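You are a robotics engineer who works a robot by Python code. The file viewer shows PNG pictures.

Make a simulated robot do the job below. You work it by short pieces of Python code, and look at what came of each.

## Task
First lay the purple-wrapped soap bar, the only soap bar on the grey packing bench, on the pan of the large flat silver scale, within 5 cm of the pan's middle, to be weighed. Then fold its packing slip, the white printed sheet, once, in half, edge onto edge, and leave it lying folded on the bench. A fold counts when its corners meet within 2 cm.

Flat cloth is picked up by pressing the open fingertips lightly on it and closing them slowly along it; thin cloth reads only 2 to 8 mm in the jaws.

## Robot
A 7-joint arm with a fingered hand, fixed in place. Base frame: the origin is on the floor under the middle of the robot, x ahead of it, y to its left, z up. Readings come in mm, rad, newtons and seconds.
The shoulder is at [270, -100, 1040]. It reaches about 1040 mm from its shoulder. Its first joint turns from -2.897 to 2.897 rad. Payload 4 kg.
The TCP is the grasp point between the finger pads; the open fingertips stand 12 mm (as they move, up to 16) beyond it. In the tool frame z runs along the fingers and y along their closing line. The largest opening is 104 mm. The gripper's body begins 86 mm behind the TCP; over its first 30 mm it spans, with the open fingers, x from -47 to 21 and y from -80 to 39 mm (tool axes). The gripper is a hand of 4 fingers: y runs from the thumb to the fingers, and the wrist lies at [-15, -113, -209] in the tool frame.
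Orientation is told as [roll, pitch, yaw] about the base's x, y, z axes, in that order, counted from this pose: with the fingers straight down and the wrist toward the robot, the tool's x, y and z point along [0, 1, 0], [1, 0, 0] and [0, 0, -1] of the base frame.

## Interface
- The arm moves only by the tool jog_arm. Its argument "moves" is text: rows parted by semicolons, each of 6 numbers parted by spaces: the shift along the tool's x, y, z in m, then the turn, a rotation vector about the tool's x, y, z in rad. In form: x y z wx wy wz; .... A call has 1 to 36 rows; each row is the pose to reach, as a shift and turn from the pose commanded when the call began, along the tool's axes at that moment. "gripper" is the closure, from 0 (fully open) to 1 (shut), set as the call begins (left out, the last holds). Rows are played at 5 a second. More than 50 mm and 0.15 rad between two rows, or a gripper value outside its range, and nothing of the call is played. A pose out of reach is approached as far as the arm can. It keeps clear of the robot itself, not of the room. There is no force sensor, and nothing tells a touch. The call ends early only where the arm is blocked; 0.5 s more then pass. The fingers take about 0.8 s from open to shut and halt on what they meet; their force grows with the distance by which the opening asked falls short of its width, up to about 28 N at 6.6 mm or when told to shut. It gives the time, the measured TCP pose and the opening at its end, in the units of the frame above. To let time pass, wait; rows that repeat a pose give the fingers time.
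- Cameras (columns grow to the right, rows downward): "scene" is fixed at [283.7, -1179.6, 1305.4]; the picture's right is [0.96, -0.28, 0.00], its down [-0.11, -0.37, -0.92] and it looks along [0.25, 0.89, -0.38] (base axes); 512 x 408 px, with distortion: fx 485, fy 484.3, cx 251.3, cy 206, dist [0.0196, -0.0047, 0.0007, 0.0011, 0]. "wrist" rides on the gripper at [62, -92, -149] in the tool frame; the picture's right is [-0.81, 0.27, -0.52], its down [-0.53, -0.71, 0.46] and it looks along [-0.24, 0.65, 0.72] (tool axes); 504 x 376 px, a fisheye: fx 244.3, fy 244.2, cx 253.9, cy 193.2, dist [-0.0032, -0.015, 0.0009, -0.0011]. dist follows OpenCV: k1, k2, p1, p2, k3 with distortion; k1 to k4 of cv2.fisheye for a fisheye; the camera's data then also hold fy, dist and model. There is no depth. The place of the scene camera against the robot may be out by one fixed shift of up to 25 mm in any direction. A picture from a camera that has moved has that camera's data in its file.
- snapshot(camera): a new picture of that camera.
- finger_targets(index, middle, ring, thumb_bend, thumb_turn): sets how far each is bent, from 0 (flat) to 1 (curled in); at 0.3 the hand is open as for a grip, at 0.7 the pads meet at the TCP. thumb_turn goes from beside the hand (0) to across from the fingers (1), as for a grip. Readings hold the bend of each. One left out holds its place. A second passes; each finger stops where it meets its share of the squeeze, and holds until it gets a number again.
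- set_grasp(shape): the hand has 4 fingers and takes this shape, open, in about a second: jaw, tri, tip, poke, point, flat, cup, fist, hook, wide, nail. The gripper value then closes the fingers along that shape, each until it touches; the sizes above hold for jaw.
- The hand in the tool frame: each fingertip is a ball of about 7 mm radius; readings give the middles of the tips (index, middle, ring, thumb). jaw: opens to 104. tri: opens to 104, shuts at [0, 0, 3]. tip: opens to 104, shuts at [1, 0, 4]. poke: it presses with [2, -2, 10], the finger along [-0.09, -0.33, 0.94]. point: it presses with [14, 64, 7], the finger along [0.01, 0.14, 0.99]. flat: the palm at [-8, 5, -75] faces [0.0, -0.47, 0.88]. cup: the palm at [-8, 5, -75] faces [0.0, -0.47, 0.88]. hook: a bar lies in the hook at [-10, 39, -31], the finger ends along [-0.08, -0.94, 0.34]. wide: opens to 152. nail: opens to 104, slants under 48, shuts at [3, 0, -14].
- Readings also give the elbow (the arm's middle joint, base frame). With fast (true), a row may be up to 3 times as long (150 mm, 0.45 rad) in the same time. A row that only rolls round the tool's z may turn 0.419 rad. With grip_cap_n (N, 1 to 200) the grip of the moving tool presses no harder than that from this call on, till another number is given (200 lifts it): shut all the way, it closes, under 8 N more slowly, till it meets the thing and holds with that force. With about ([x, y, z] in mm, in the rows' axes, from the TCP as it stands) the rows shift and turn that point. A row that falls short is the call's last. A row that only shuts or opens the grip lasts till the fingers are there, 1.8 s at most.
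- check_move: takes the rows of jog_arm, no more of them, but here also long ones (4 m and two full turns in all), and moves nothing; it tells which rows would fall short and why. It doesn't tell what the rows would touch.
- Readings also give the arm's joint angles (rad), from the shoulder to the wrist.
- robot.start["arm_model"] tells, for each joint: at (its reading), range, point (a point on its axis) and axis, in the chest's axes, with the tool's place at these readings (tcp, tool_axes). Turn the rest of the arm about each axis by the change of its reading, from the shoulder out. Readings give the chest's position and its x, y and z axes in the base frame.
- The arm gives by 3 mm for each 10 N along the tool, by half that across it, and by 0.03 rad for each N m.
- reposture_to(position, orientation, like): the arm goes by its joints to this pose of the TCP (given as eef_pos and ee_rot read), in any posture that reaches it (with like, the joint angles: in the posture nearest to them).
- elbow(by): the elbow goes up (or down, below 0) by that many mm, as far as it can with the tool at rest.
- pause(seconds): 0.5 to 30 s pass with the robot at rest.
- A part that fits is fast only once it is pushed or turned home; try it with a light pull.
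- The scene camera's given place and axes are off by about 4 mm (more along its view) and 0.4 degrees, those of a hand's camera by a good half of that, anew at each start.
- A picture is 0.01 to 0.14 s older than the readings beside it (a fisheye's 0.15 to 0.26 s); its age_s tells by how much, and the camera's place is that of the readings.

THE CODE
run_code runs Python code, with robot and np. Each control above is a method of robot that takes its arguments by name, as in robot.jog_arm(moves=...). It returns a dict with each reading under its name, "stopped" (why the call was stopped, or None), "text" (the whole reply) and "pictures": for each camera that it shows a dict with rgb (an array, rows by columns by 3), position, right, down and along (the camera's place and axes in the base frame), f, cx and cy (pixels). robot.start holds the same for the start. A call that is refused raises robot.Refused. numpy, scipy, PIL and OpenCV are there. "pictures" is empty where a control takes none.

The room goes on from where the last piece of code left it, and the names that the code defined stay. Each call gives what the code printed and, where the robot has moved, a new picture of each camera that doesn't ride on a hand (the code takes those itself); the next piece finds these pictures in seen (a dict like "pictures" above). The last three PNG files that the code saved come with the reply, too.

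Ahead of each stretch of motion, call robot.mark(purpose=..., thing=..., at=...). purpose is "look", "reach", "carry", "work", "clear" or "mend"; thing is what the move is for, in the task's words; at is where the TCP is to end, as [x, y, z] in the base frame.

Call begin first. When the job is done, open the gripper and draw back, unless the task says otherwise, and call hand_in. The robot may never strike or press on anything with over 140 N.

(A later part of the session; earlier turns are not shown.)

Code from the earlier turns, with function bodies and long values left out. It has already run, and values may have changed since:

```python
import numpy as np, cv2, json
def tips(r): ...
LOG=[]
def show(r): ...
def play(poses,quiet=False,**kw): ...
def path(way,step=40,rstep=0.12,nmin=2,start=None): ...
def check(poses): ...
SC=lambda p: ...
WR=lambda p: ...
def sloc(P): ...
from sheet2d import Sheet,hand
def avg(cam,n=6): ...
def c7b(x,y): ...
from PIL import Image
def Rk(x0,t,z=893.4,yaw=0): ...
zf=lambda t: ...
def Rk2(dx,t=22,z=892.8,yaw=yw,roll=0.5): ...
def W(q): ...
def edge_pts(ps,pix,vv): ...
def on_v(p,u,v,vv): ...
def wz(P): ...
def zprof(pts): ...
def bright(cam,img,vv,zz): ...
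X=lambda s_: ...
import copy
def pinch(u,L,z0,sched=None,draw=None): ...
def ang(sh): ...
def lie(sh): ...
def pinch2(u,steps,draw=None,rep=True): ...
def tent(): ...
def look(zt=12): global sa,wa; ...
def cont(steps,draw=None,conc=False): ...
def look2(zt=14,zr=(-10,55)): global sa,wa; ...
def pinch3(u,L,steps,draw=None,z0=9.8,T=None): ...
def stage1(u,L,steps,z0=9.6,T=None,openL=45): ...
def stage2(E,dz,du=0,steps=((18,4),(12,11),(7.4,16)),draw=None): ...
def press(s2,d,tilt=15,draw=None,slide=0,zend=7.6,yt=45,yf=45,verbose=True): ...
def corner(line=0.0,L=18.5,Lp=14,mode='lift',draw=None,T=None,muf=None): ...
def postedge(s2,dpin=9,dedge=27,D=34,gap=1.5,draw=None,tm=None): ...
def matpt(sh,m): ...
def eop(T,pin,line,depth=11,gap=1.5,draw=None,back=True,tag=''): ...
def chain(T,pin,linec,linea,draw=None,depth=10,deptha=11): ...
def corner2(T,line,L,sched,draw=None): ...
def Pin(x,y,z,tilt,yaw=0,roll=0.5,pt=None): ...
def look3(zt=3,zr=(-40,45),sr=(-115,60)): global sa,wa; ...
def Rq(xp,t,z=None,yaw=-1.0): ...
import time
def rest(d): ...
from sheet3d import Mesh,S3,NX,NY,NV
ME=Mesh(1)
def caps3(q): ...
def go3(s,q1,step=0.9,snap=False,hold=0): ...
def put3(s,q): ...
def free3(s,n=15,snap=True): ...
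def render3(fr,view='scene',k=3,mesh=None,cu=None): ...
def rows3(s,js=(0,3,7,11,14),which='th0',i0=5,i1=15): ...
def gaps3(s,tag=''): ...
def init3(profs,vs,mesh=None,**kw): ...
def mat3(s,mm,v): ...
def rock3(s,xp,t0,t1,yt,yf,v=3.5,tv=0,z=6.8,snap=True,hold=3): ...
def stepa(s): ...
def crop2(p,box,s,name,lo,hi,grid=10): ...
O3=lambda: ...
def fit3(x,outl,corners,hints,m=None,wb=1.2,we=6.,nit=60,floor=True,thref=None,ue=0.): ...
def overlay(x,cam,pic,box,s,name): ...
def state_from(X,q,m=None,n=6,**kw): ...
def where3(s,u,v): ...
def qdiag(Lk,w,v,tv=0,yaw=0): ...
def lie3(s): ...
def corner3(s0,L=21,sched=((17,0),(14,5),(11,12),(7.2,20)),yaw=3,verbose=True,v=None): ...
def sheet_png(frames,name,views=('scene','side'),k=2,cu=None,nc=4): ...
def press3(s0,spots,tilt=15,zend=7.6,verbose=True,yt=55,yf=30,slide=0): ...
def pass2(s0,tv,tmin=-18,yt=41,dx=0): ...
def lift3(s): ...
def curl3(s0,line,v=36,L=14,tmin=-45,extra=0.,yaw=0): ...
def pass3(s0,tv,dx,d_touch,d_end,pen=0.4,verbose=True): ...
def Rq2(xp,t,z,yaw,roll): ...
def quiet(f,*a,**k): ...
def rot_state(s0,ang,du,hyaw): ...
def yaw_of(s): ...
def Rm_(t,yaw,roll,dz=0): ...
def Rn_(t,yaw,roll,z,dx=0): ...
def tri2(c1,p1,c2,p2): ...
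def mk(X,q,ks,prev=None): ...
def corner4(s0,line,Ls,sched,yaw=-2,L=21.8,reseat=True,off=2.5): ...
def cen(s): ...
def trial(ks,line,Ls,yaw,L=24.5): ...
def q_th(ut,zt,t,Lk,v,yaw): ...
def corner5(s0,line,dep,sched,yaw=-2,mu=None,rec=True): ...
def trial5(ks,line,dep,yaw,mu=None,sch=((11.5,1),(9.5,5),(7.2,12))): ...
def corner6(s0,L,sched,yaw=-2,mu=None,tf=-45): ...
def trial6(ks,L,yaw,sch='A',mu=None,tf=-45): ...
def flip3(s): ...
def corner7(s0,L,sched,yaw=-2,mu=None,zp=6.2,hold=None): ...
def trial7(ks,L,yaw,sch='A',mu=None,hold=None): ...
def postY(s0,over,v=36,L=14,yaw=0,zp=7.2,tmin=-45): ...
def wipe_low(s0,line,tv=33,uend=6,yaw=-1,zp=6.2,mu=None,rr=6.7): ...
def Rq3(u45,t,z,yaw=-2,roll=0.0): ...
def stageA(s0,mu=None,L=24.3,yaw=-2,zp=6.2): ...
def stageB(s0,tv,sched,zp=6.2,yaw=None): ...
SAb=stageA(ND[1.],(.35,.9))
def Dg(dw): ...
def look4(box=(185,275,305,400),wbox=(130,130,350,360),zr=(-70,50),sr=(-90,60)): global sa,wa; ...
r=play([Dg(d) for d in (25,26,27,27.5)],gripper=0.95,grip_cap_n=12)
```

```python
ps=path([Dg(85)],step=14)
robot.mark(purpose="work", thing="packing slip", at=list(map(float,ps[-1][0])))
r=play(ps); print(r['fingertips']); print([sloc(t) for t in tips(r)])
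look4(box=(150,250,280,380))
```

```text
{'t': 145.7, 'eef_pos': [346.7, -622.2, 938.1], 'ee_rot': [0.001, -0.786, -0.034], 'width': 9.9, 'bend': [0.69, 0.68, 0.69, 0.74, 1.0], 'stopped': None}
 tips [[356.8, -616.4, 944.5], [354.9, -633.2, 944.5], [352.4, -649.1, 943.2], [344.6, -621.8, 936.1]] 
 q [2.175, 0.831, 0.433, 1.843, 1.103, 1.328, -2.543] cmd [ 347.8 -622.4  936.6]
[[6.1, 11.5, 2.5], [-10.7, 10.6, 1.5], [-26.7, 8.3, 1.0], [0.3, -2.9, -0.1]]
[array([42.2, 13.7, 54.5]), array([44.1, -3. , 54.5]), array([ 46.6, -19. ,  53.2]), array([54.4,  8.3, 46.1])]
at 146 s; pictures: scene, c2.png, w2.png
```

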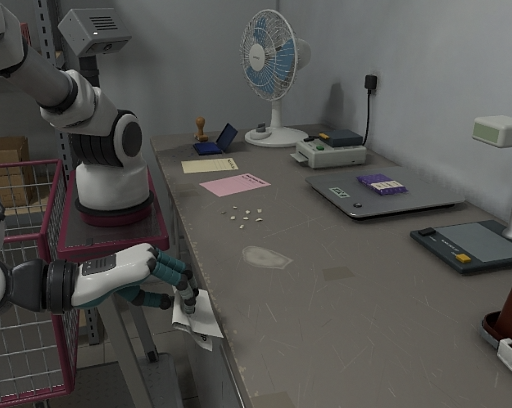

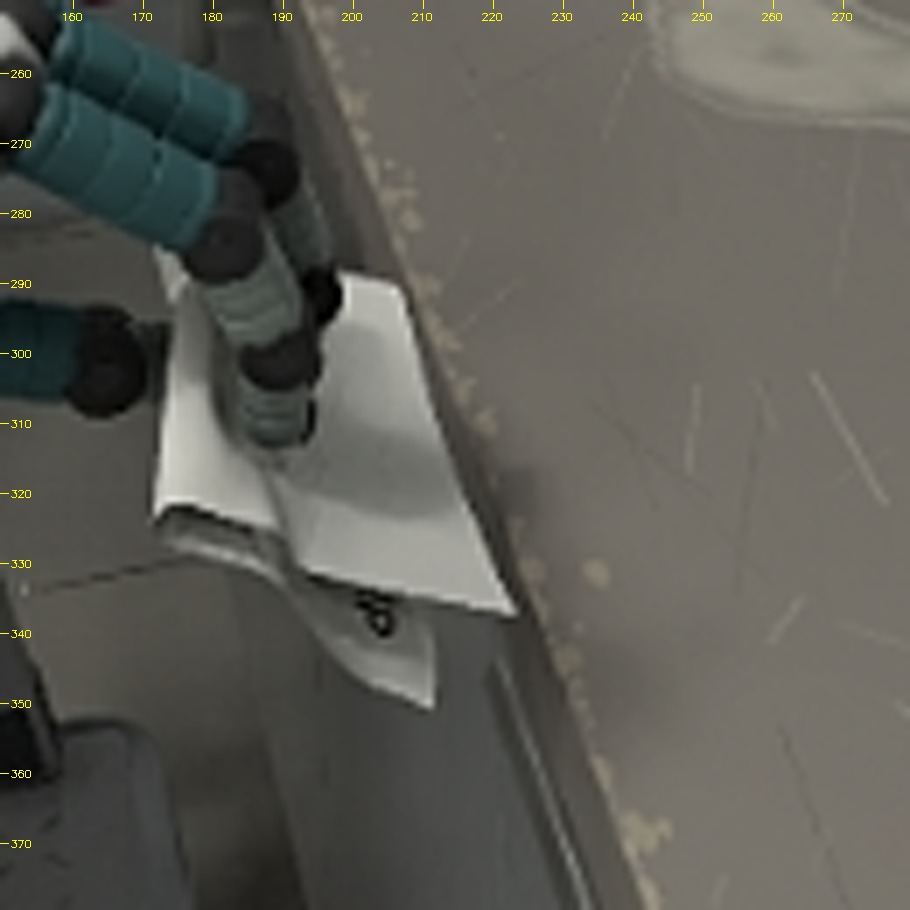

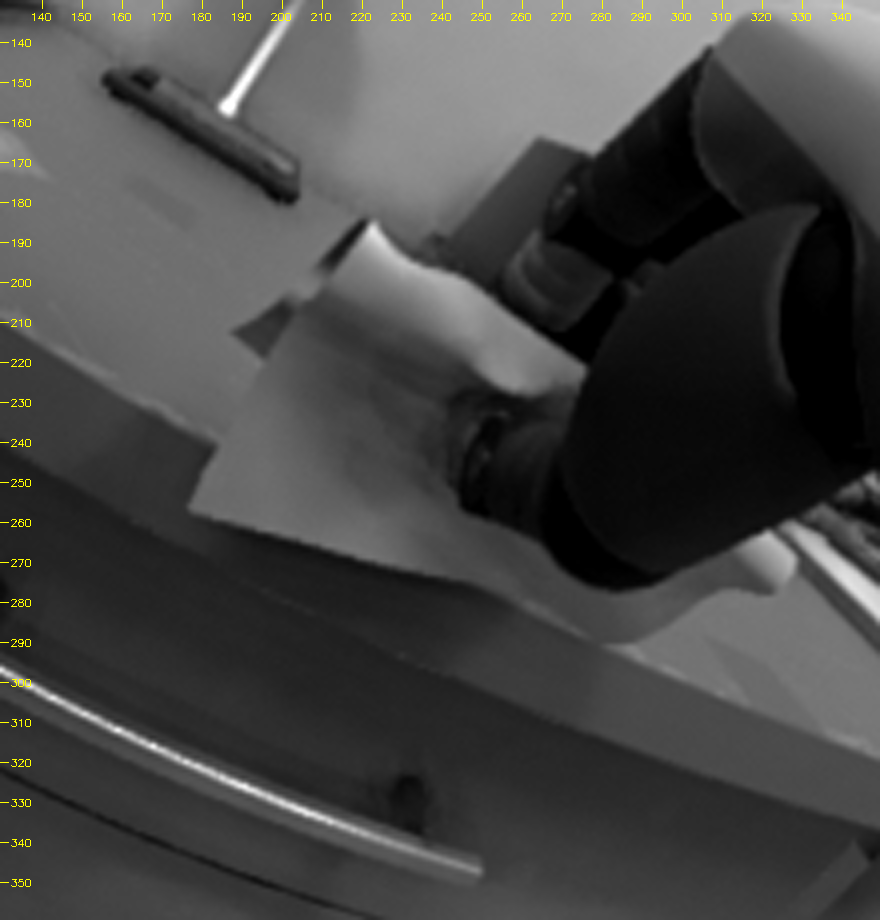

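```python
sa=avg('scene',10); wa=avg('wrist',8); sa_e,wa_e=sa,wa
crop2(sa,(160,275,235,358),13,'c1.png',40,230,grid=5)
crop2(wa,(165,170,340,305),6,'w2.png',20,190)
```

```text
at 146 s; pictures: c1.png, w2.png
```

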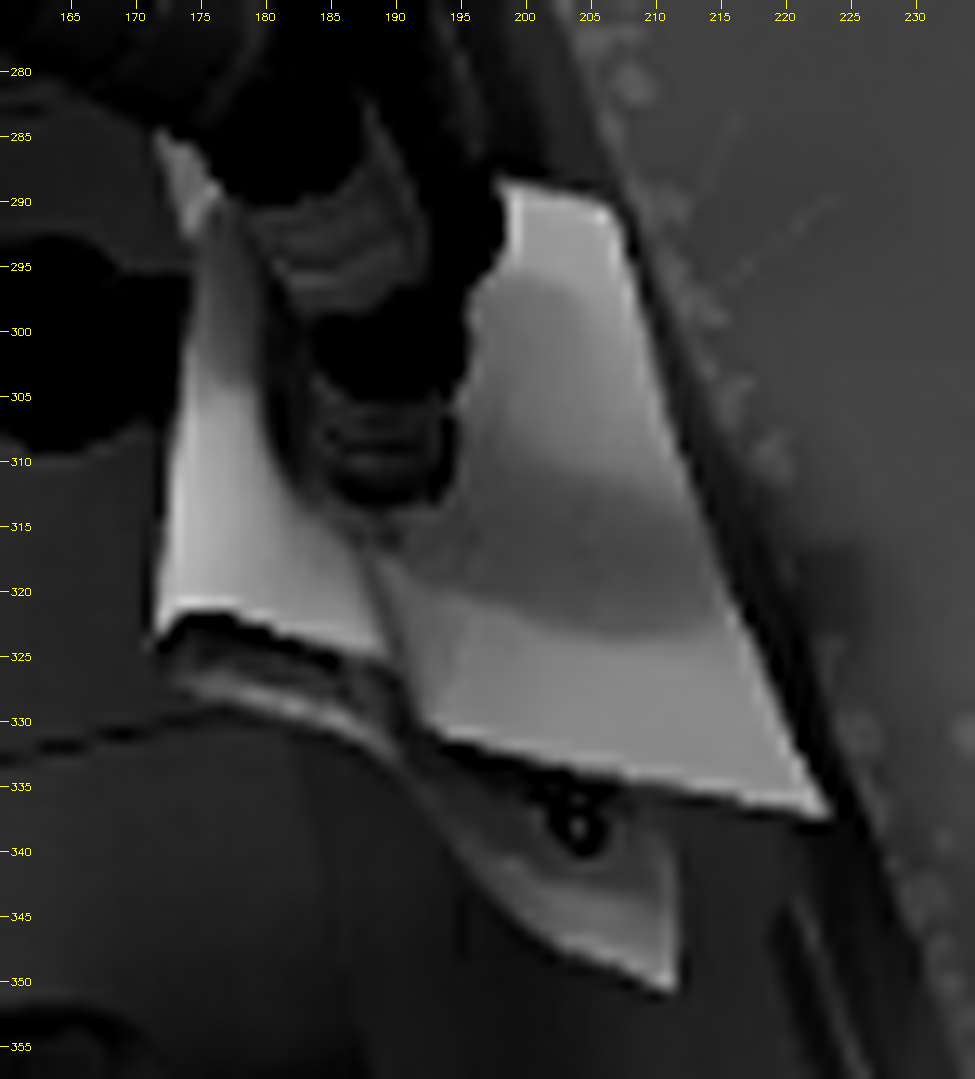

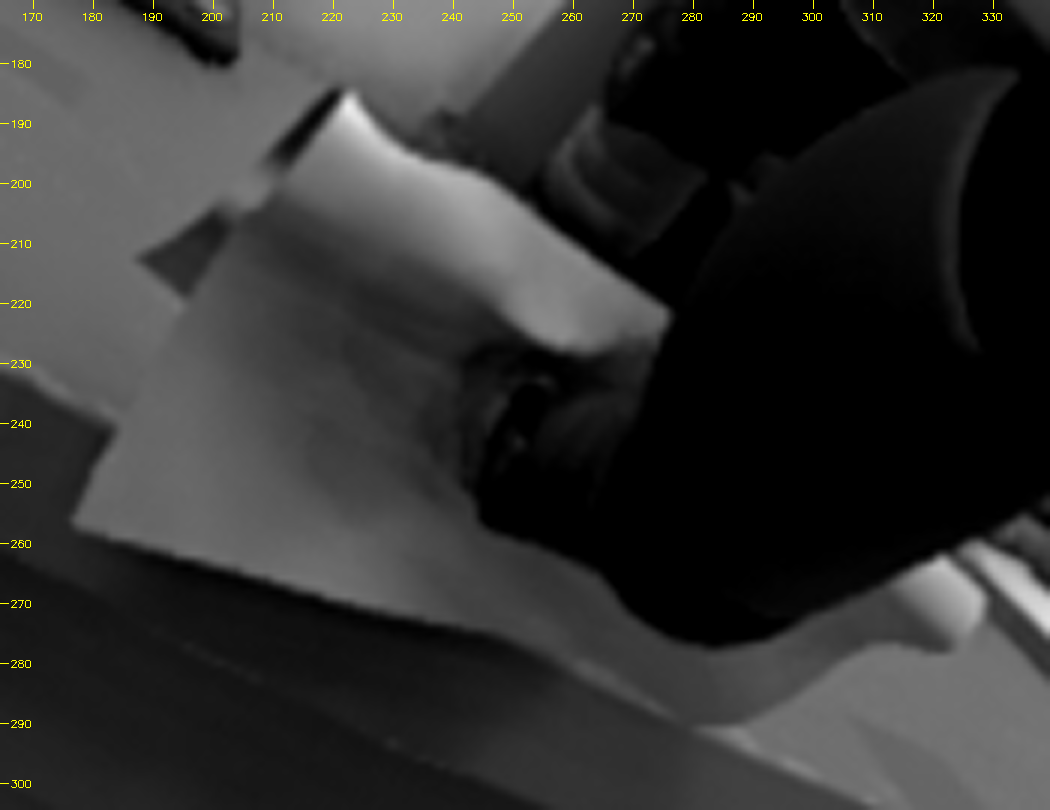

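```python
def replay(s0):
    s=copy.deepcopy(s0); s.frames=[]; v=s.q[1]
    # finger tip u,z (+2 offset) and thumb/finger half-openings as read
    for uf,zf,yt,yf,tv in ((19.5,6.3,17.7,20.5,2.5),(11,9.5,12.8,16.5,2.5),(4.5,16,12.8,16.5,2.5),(-2,15,2.9,11.2,1.5),(-43,56.5,2.9,10.8,1.5)):
        go3(s,[uf,v+1,zf,-45,yt,yf,tv,-2],step=0.6 if uf>-10 else 1.5,hold=3,snap=True)
    return s
RP=replay(SAb); rows3(RP,i0=3,i1=16)
cS,cW=SC(sa),WR(wa)
outl=[(cS,'+y',[(198,288),(202,289)],1),
(cS,'near',[(211.5,342)],.7),
(cS,'-y',[(212,335.3),(202,333.5),(192.5,331),(189,325.2),(183,323.5),(176,321.3),(172.5,322.3),(171.2,325),(174,328),(181,329.8),(188,332.5),(193,338),(198,344.3),(204,348.3)],1),
(cS,'far',[(209.5,302),(213.5,315),(218.5,326.5)],1),
(cW,'+y',[(182,246),(190,230),(197,217),(203,207),(210,202),(217,192),(222,184),(214,190.5),(208,197),(200,204.5),(193,209)],.5),
(cW,'near',[(195,262.5),(220,270),(247,275.5),(265,284)],.6),
(cW,'-y',[(292,288.5),(302,281),(310,276.8),(322,278.5),(329,270),(323,262)],.5),(cW,'far',[(195,219.5)],.6)]
corn=[(cS,0,(211.6,351),1),(cS,20,(223.7,337.5),1),(cS,14*NX+20,(207.2,290),1),(cW,14*NX,(176.3,257),.6),(cW,14*NX+20,(187,212.5),.6),(cW,0,(282,291),.3)]
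XK=fit3(RP.x,outl,corn,[],we=3.0,wb=1.5,nit=70,thref=RP.th,floor=False)
overlay(XK,cS,sa,(160,275,235,358),9,'c1.png'); overlay(XK,cW,wa,(165,170,340,305),5,'w2.png')
s=S3(ME,XK); s.th=ME.ang(XK,RP.th); s.caps=RP.caps; s.snap(); rows3(s,i0=3,i1=16); gaps3(s); gaps3(RP)
sheet_png(RP.frames[-1:]+s.frames,'m1.png',k=3,views=('top','side'),cu=None); print(s.grid()[[0,7,14]][:,[0,10,20]].round(0).tolist())
```

```text
m      22   30   37   44   52   59   67   74   81   89   96  104  111  118
 v -52    -7    0   -2   15    0  -25  -68  -52  -23  -16  -18   19    2    4  sum(52..96) -202
 v -30    -6   -4   -1    0   -2  -17  -51  -51  -52  -12   -4    5    5   -2  sum(52..96) -188
 v  +0     3    0   -1    1   10   -7  -48  -60  -93   -7   12    6    9   -3  sum(52..96) -192
 v +30    10    7    2    0    4   -1  -19  -45 -111  -20   -5    4    5    7  sum(52..96) -197
 v +52     8    7   10    9    3   -5   -5  -20 -118  -20  -18  -14   -3    3  sum(52..96) -183
rms px 0.81 strain rms 0.002 max 0.013
   m      22   30   37   44   52   59   67   74   81   89   96  104  111  118
 v -52   -11    2    4   21   10  -19  -75  -67  -40    1  -23   27    9    5  sum(52..96) -213
 v -30    -3   -3    0    2    2  -13  -53  -58  -56  -11   -2   10   12    2  sum(52..96) -192
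 v  +0     5    2    0    1    7   -6  -45  -57  -89   -4   11    5   10   -1  sum(52..96) -183
 v +30    10    7    0   -2    1   -4  -20  -42 -103  -12   -2    3    5    7  sum(52..96) -182
 v +52     7    6    6    4   -1   -8   -6  -19 -113  -12  -11  -11   -3    4  sum(52..96) -171
 gap -y 21.5 +y 40.1 [[-17.0, -8.0, -11.0], [-23.0, -9.0, -32.0]] h 73
 gap -y 22.0 +y 32.2 [[-18.0, -12.0, -1.0], [-12.0, -18.0, -24.0]] h 76
[[[-26.0, -58.0, 12.0], [-70.0, -53.0, 62.0], [-10.0, -51.0, 23.0]], [[-25.0, -7.0, 6.0], [-66.0, -1.0, 64.0], [-11.0, 2.0, 24.0]], [[-32.0, 45.0, -3.0], [-57.0, 51.0, 66.0], [-10.0, 54.0, 29.0]]]
at 146 s; pictures: c1.png, w2.png, m1.png
```

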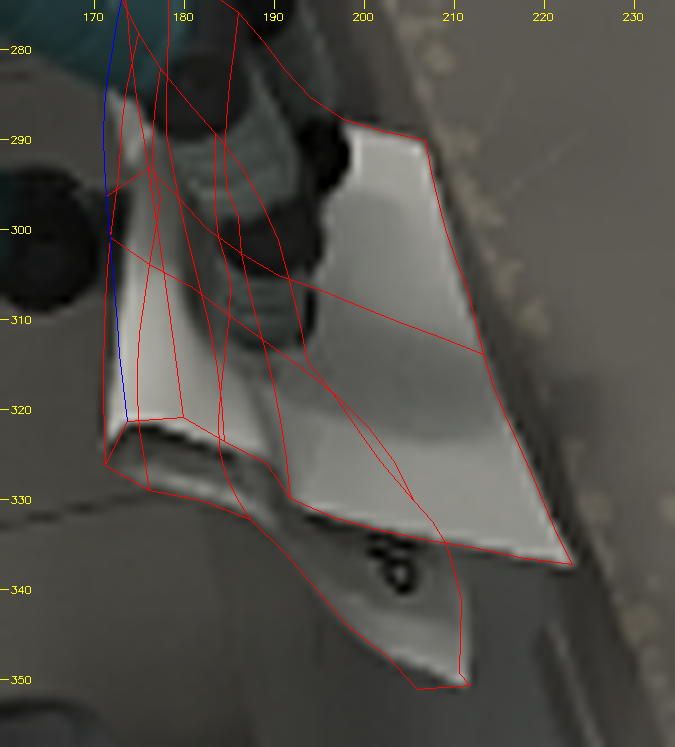

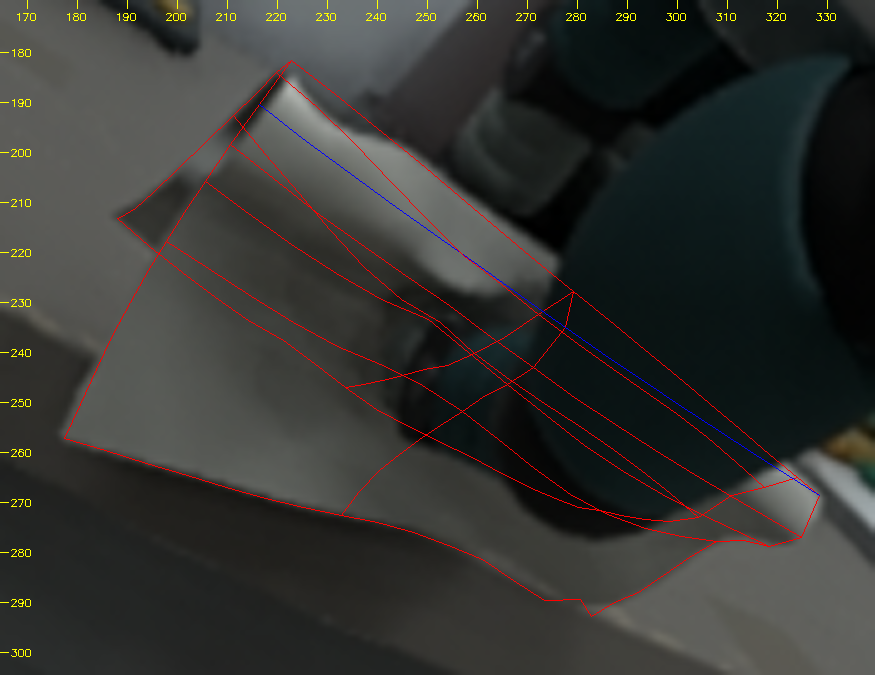

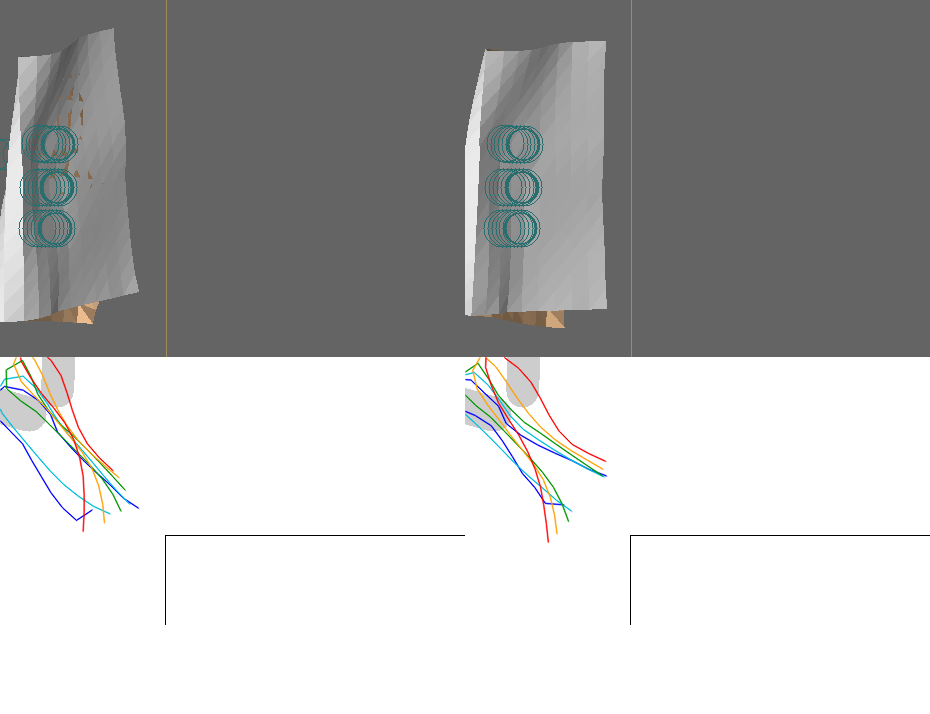

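```python
def upd(RP,X,n=5):
    s=copy.deepcopy(RP); s.frames=[]; tf=ME.ang(X,RP.th); s.x=X.copy(); s.th=tf.copy(); s.th0=np.clip(RP.th0+(tf-RP.th),tf-s.y,tf+s.y); s.v*=0; return s
HK=upd(RP,XK)
def rowsp(s,js=(0,3,7,11,14),i0=2,i1=17):
    a=np.degrees(s.th0); print('  m   ',' '.join('%4d'%round(i*7.4) for i in range(i0,i1)))
    k0=ME.kind==0
    for j in js:
        jj=min(j,13); print('  v%+3d '%(jj*7.5-49),' '.join('%4d'%round(a[k0&(ME.I[ME.H[:,0]]==i)&(ME.J[ME.H[:,0]]==jj)][0]) for i in range(i0,i1)))
rowsp(HK)
t0=time.time()
c=lie3(HK); pa=press3(c,[(7,-22),(6,36)],verbose=False); f=flip3(c); pb=press3(f,[(7,25),(6,-25)],verbose=False,tilt=5,yt=8,yf=8); print(cen(pa),cen(pb),time.time()-t0)
LK=dict(c=c,pa=pa,f=f,pb=pb)
sheet_png(c.frames[-1:]+pa.frames[-1:]+f.frames+pb.frames[-1:],'m1.png')
```

```text
m      15   22   30   37   44   52   59   67   74   81   89   96  104  111  118
  v-49    -3  -12    2    7   15    3  -14  -54  -43  -18    0  -16   27    8    2
  v-26    -8  -10   -8   -4   -5   -8  -18  -42  -30  -37   -6   -2   10   14    1
  v +3     0   -2   -4   -6   -8  -10  -25  -43  -29  -68    2   -4    0    6    5
  v+33     2    1    0   -2   -5  -11  -23  -26  -15  -77    5    1   -3    0    7
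  v+48    -1   -1   -2    0   -1  -10  -22  -17  -16  -84    8    6   -2   -2    2
  lying gap -y 36.2 +y 58.2 [[12.0, 2.0, 34.0], [19.0, -1.0, 55.0]] h 56
  press 7 -22 gap -y 9.7 +y 36.6 [[9.0, 1.0, 2.0], [6.0, -5.0, 36.0]] h 36
  press 6 36 gap -y 11.1 +y 15.2 [[11.0, -1.0, 1.0], [4.0, -3.0, 14.0]] h 17
flipped gap -y 48.7 +y 62.2 [[-16.0, -6.0, -46.0], [-14.0, -4.0, -60.0]] h 61
  press 7 25 gap -y 11.6 +y 7.6 [[7.0, 4.0, -8.0], [-1.0, 3.0, -7.0]] h 20
  press 6 -25 gap -y 10.6 +y 9.0 [[3.0, 2.0, -10.0], [-1.0, 1.0, -9.0]] h 21
[70, 71, 73] [74, 74, 74] 15.274690866470337
at 146 s; pictures: m1.png
```

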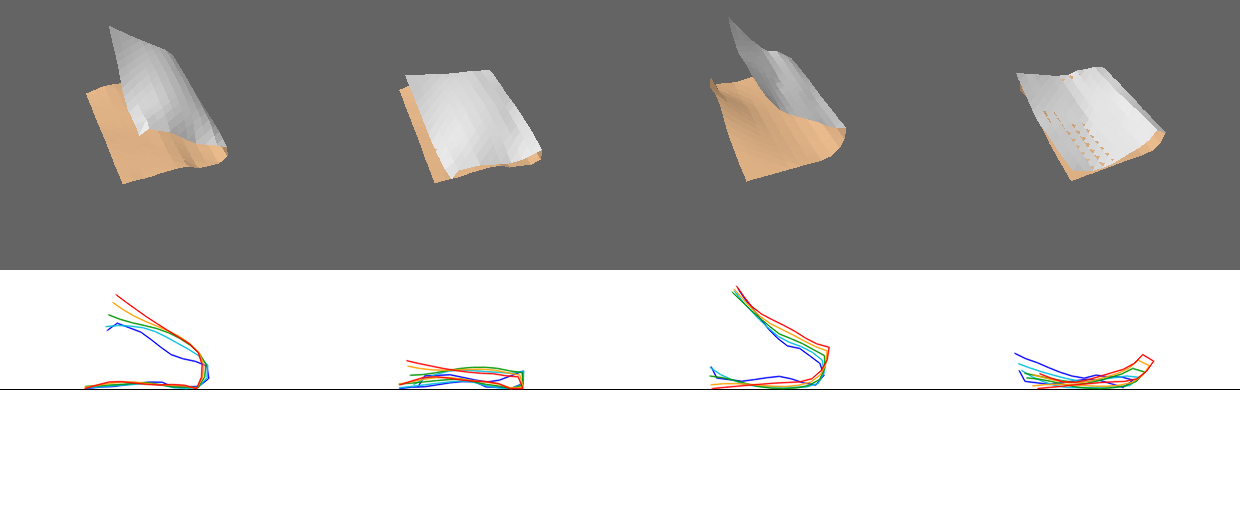

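```python
def q_t2(ut,zt,t,yt,yf,v=5,tv=1.5,yaw=-2):
    H=hand([0,0,t,yt,yf]); f=ut+1j*zt+H[4]-H[0]; return [f.real,v,f.imag,t,yt,yf,tv,yaw]
def laydown(s0,tilt,zt,mu=(.4,.8),back=50,t2=None,rise=0,yf=45,ut=75):
    s=copy.deepcopy(s0); s.frames=[]; s.mut,s.muf=mu; put3(s,s.q); s.settle(5)
    q=s.q.copy(); q[2]+=22; go3(s,q,step=2); go3(s,q_t2(ut-30,65,tilt,2.9,10.8),step=2.5); go3(s,q_t2(ut+22,52,tilt,2.9,10.8),step=2,snap=True)
    go3(s,q_t2(ut+10,35,tilt,2.9,10.8)); go3(s,q_t2(ut,zt,tilt,2.9,10.8),hold=3,snap=True)
    go3(s,q_t2(ut,zt,tilt,2.9,yf),step=1.2,hold=8,snap=True)
    t2=tilt if t2 is None else t2
    go3(s,q_t2(ut-back/2,zt+rise/4,(tilt+t2)/2,2.9,yf),step=1.2,snap=True); go3(s,q_t2(ut-back,zt+rise,t2,2.9,yf),step=1.2,hold=12,snap=True)
    print(tilt,zt,'u range',s.x[:,0].min().round(),s.x[:,0].max().round()); gaps3(s); return s
t0=time.time(); LD1=laydown(HK,-55,12); LD2=laydown(HK,-45,20); print(time.time()-t0)
sheet_png(LD1.frames+LD2.frames,'m1.png',views=('side',),nc=5,k=1) if False else None
def side_png(frames,name,cu=75,nc=4,k=2):
    cols=[render3(f,'side',k,cu=cu) for f in frames]
    while len(cols)%nc: cols.append(cols[0]*0)
    Image.fromarray(np.vstack([np.hstack(cols[i:i+nc]) for i in range(0,len(cols),nc)])).save(name)
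side_png(LD1.frames[1:]+LD2.frames[1:],'m1.png')
```

```text
-55 12 u range 53.0 133.0
 gap -y 36.2 +y 49.7 [[8.0, 4.0, -35.0], [10.0, 3.0, -49.0]] h 49
-45 20 u range 56.0 131.0
 gap -y 35.7 +y 48.9 [[8.0, 3.0, -35.0], [10.0, 2.0, -48.0]] h 48
22.629738330841064
at 146 s; pictures: m1.png
```

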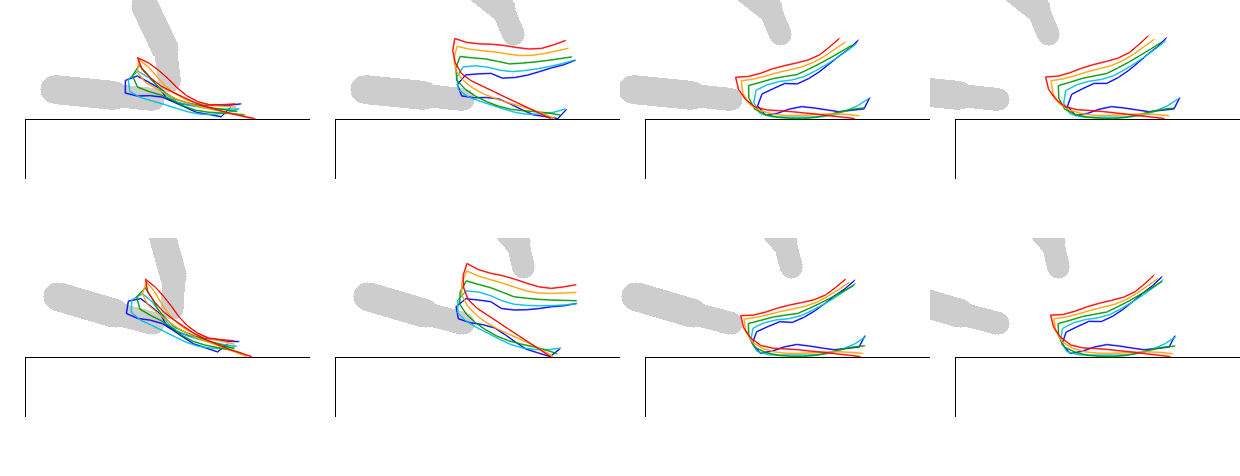

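```python
def Tp(x,z,t,y=-624.,yaw=-1,roll=0): return Pin(x,y,z,t,yaw,roll,pt=np.zeros(3))
ps=path([Tp(375,958,-47),Tp(450,962,-50),Tp(506,953,-50),Tp(506,940,-50),Tp(496,923,-50),Tp(484,909,-50)],step=22)
print(len(ps)); check(ps)
robot.mark(purpose="carry", thing="packing slip", at=list(map(float,ps[-1][0])))
r=play(ps); print(r['fingertips']); print([sloc(t) for t in tips(r)])
look4(box=(225,270,345,370))
```

```text
14
every row is in reach
fingertips at the last pose, as now bent (base frame): [[494.0, -617.0, 914.0], [493.0, -634.0, 915.0], [490.0, -650.0, 913.0], [483.0, -622.0, 905.0]]
{'t': 149.0, 'eef_pos': [485.1, -621.9, 907.6], 'ee_rot': [0.001, -0.874, -0.02], 'width': 9.8, 'bend': [0.68, 0.68, 0.69, 0.74, 1.0], 'stopped': None}
 tips [[494.5, -616.0, 914.8], [492.8, -632.8, 914.8], [490.7, -648.7, 913.3], [483.2, -621.6, 905.4]] 
 q [2.004, 0.941, 0.522, 1.878, 1.295, 1.183, -2.681] cmd [ 485.6 -624.6  906.3]
[[6.1, 11.5, 2.5], [-10.7, 10.6, 1.5], [-26.7, 8.3, 1.0], [0.3, -2.9, -0.1]]
[array([-95.5,  14.2,  24.8]), array([-93.8,  -2.6,  24.8]), array([-91.7, -18.6,  23.3]), array([-84.2,   8.6,  15.4])]
at 149 s; pictures: scene, c2.png, w2.png
```

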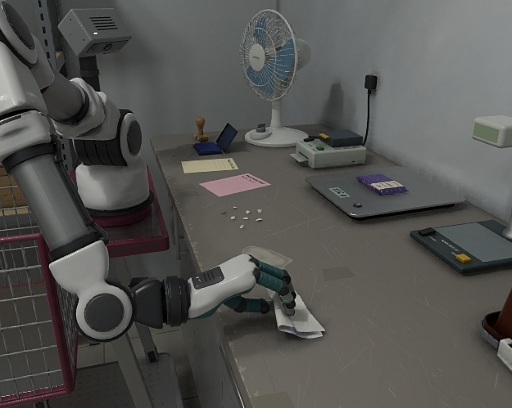

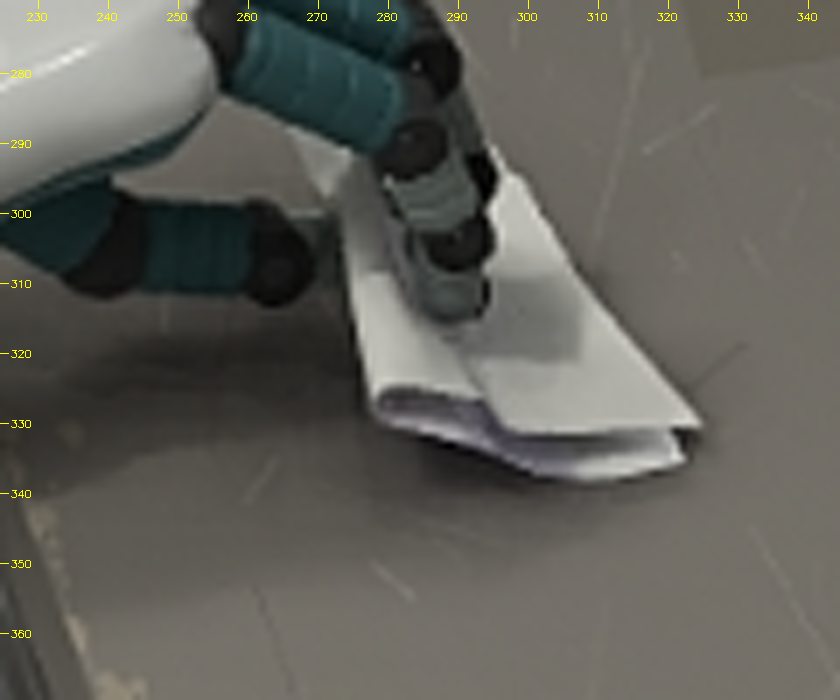

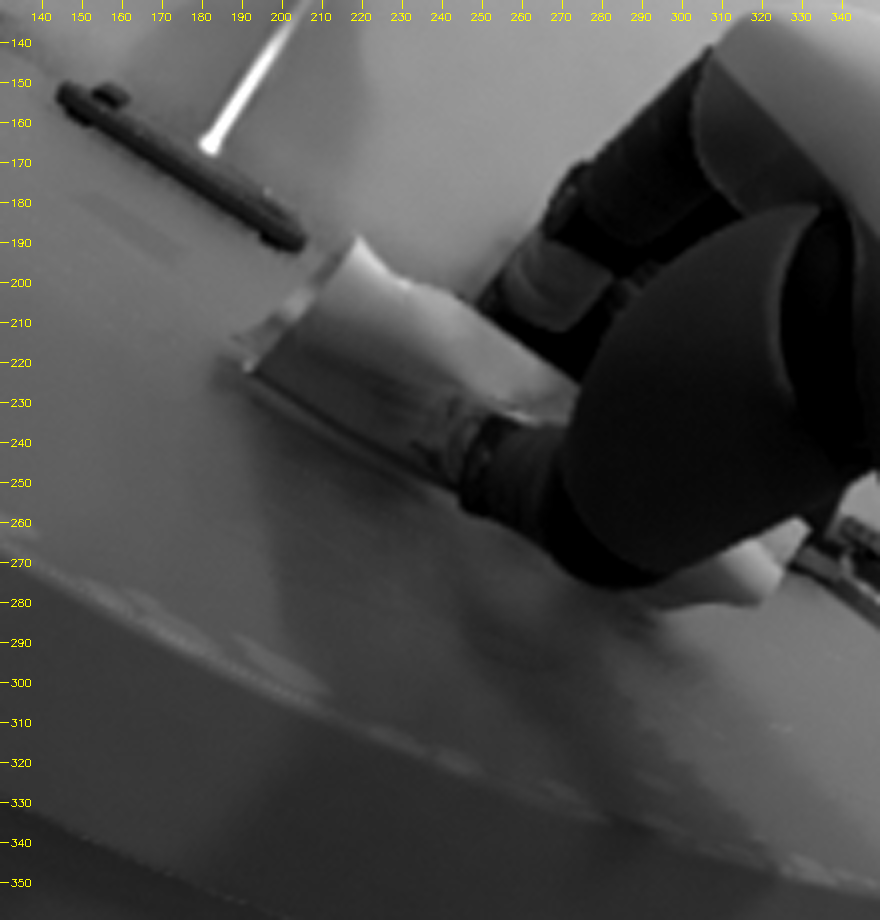

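```python
robot.mark(purpose="clear", thing="packing slip", at=[440.,-624.,915.])
r=robot.finger_targets(index=0.40,middle=0.40,ring=0.40,thumb_bend=0.69,thumb_turn=1.0); LOG.append(r); show(r); print(r['fingertips']); print([sloc(t) for t in tips(r)])
look4(box=(225,255,345,360))
```

```text
{'t': 150.2, 'eef_pos': [485.1, -622.0, 908.0], 'ee_rot': [0.001, -0.874, -0.02], 'width': 25.2, 'bend': [0.5, 0.52, 0.55, 0.7, 1.0], 'stopped': None}
 tips [[509.8, -616.9, 927.7], [507.6, -633.8, 927.0], [503.0, -648.2, 927.4], [482.0, -622.6, 898.7]] 
 q [2.004, 0.941, 0.522, 1.878, 1.295, 1.183, -2.679] cmd [ 485.6 -624.6  906.3]
[[5.6, 30.9, 6.2], [-11.4, 29.2, 5.2], [-25.8, 26.7, 1.7], [-0.7, -9.1, 3.6]]
[array([-110.8,   13.3,   37.7]), array([-108.6,   -3.7,   37. ]), array([-104. ,  -18. ,   37.4]), array([-83. ,   7.5,   8.7])]
at 151 s; pictures: scene, c2.png, w2.png
```

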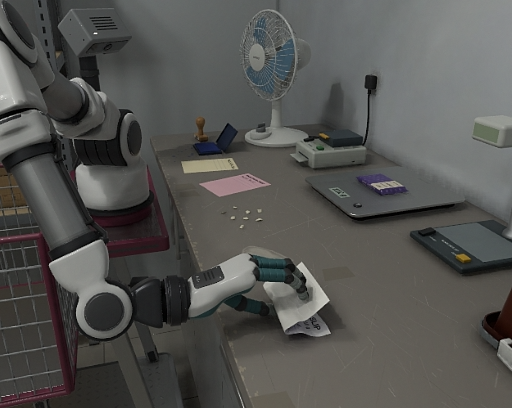

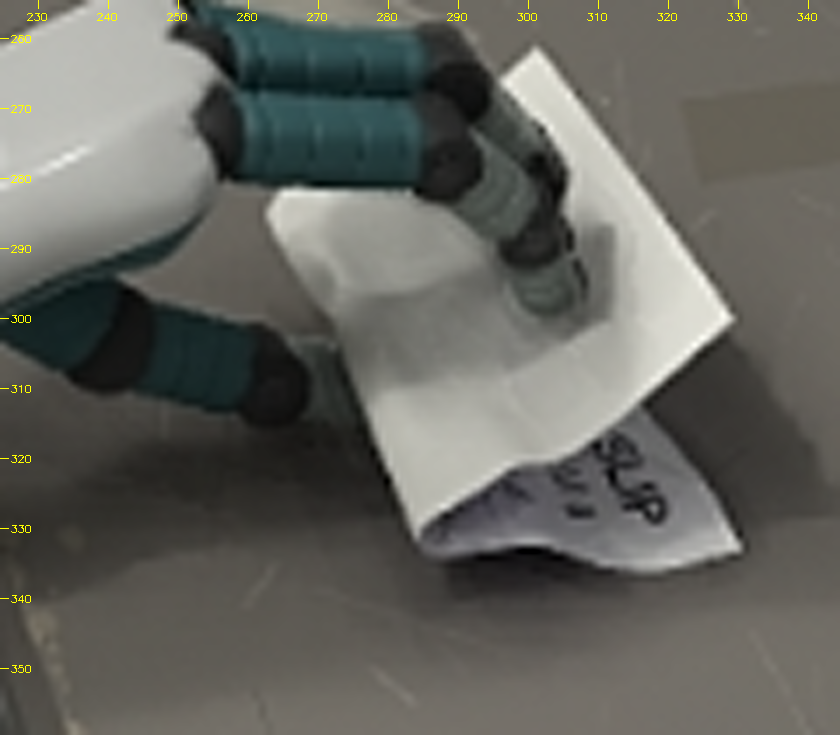

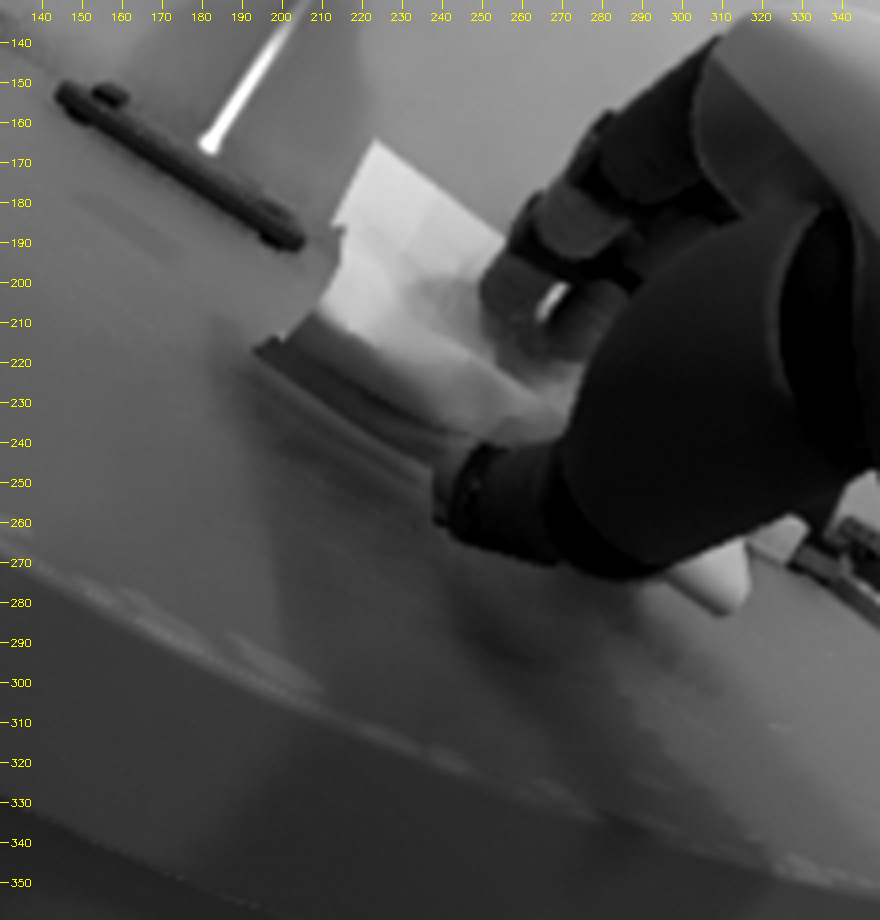

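```python
ps=path([Tp(476,910.5,-50),Tp(460,915,-47),Tp(448,938,-30),Tp(456,968,-2)],step=16,rstep=0.13)
print(len(ps)); check(ps)
robot.mark(purpose="clear", thing="packing slip", at=list(map(float,ps[-1][0])))
r=play(ps); print(r['fingertips']); print([sloc(t) for t in tips(r)])
look4(box=(235,245,355,355),wbox=(110,110,360,340))
```

```text
9
every row is in reach
fingertips at the last pose, as now bent (base frame): [[497.0, -618.0, 963.0], [497.0, -635.0, 964.0], [495.0, -651.0, 967.0], [448.0, -623.0, 963.0]]
{'t': 153.2, 'eef_pos': [456.3, -623.3, 965.5], 'ee_rot': [0.001, -0.033, -0.022], 'width': 40.2, 'bend': [0.4, 0.4, 0.4, 0.72, 1.0], 'stopped': None}
 tips [[502.6, -618.7, 962.8], [501.3, -635.6, 963.8], [503.4, -651.0, 966.4], [447.3, -623.8, 961.6]] 
 q [1.63, 0.492, 0.232, 1.824, 0.764, 0.873, -1.925] cmd [ 457.6 -624.6  965.3]
[[5.6, 46.1, 4.2], [-11.3, 45.2, 3.2], [-26.7, 47.7, 0.6], [-0.7, -9.1, 3.6]]
[array([-103.6,   11.4,   72.8]), array([-102.3,   -5.4,   73.8]), array([-104.4,  -20.9,   76.4]), array([-48.3,   6.4,  71.6])]
at 153 s; pictures: scene, c2.png, w2.png
```

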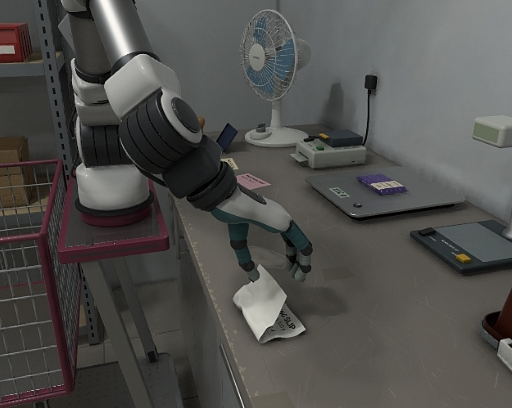

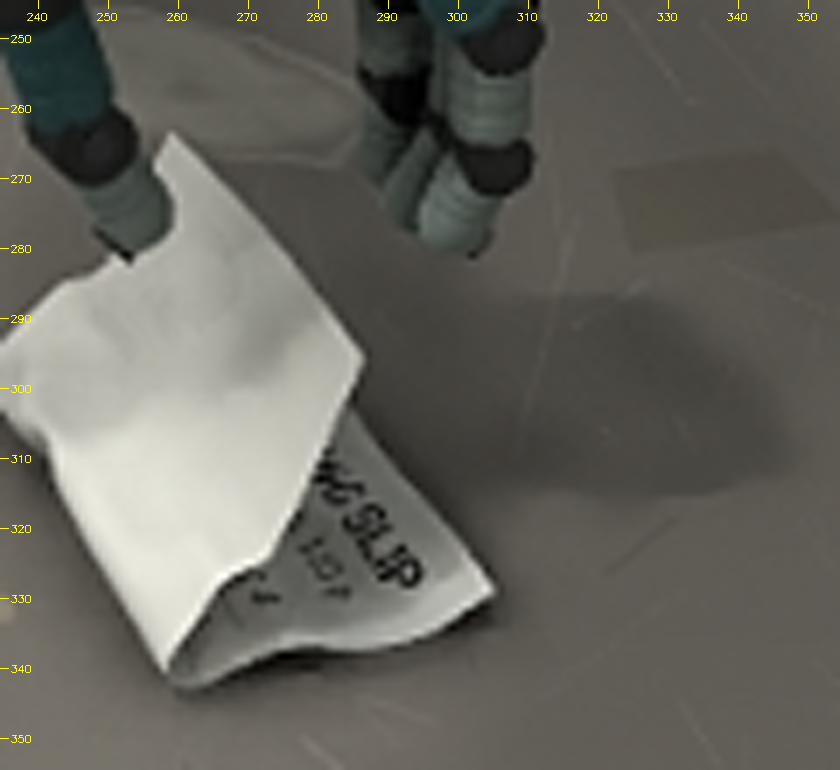

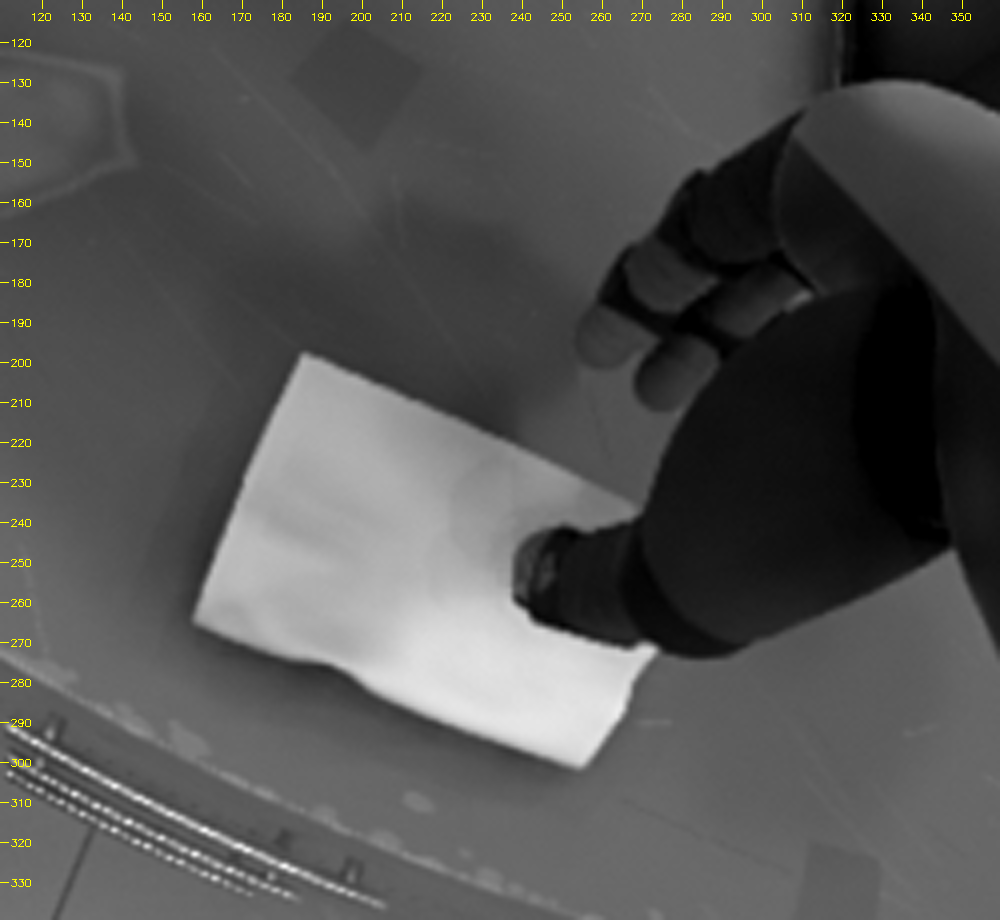

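```python
sa=avg('scene',10); wa=avg('wrist',8); sa_f,wa_f=sa,wa
crop2(sa,(225,255,315,350),11,'c1.png',40,240,grid=5)
crop2(wa,(148,188,288,312),7,'w2.png',40,220)
```

```text
at 153 s; pictures: c1.png, w2.png
```

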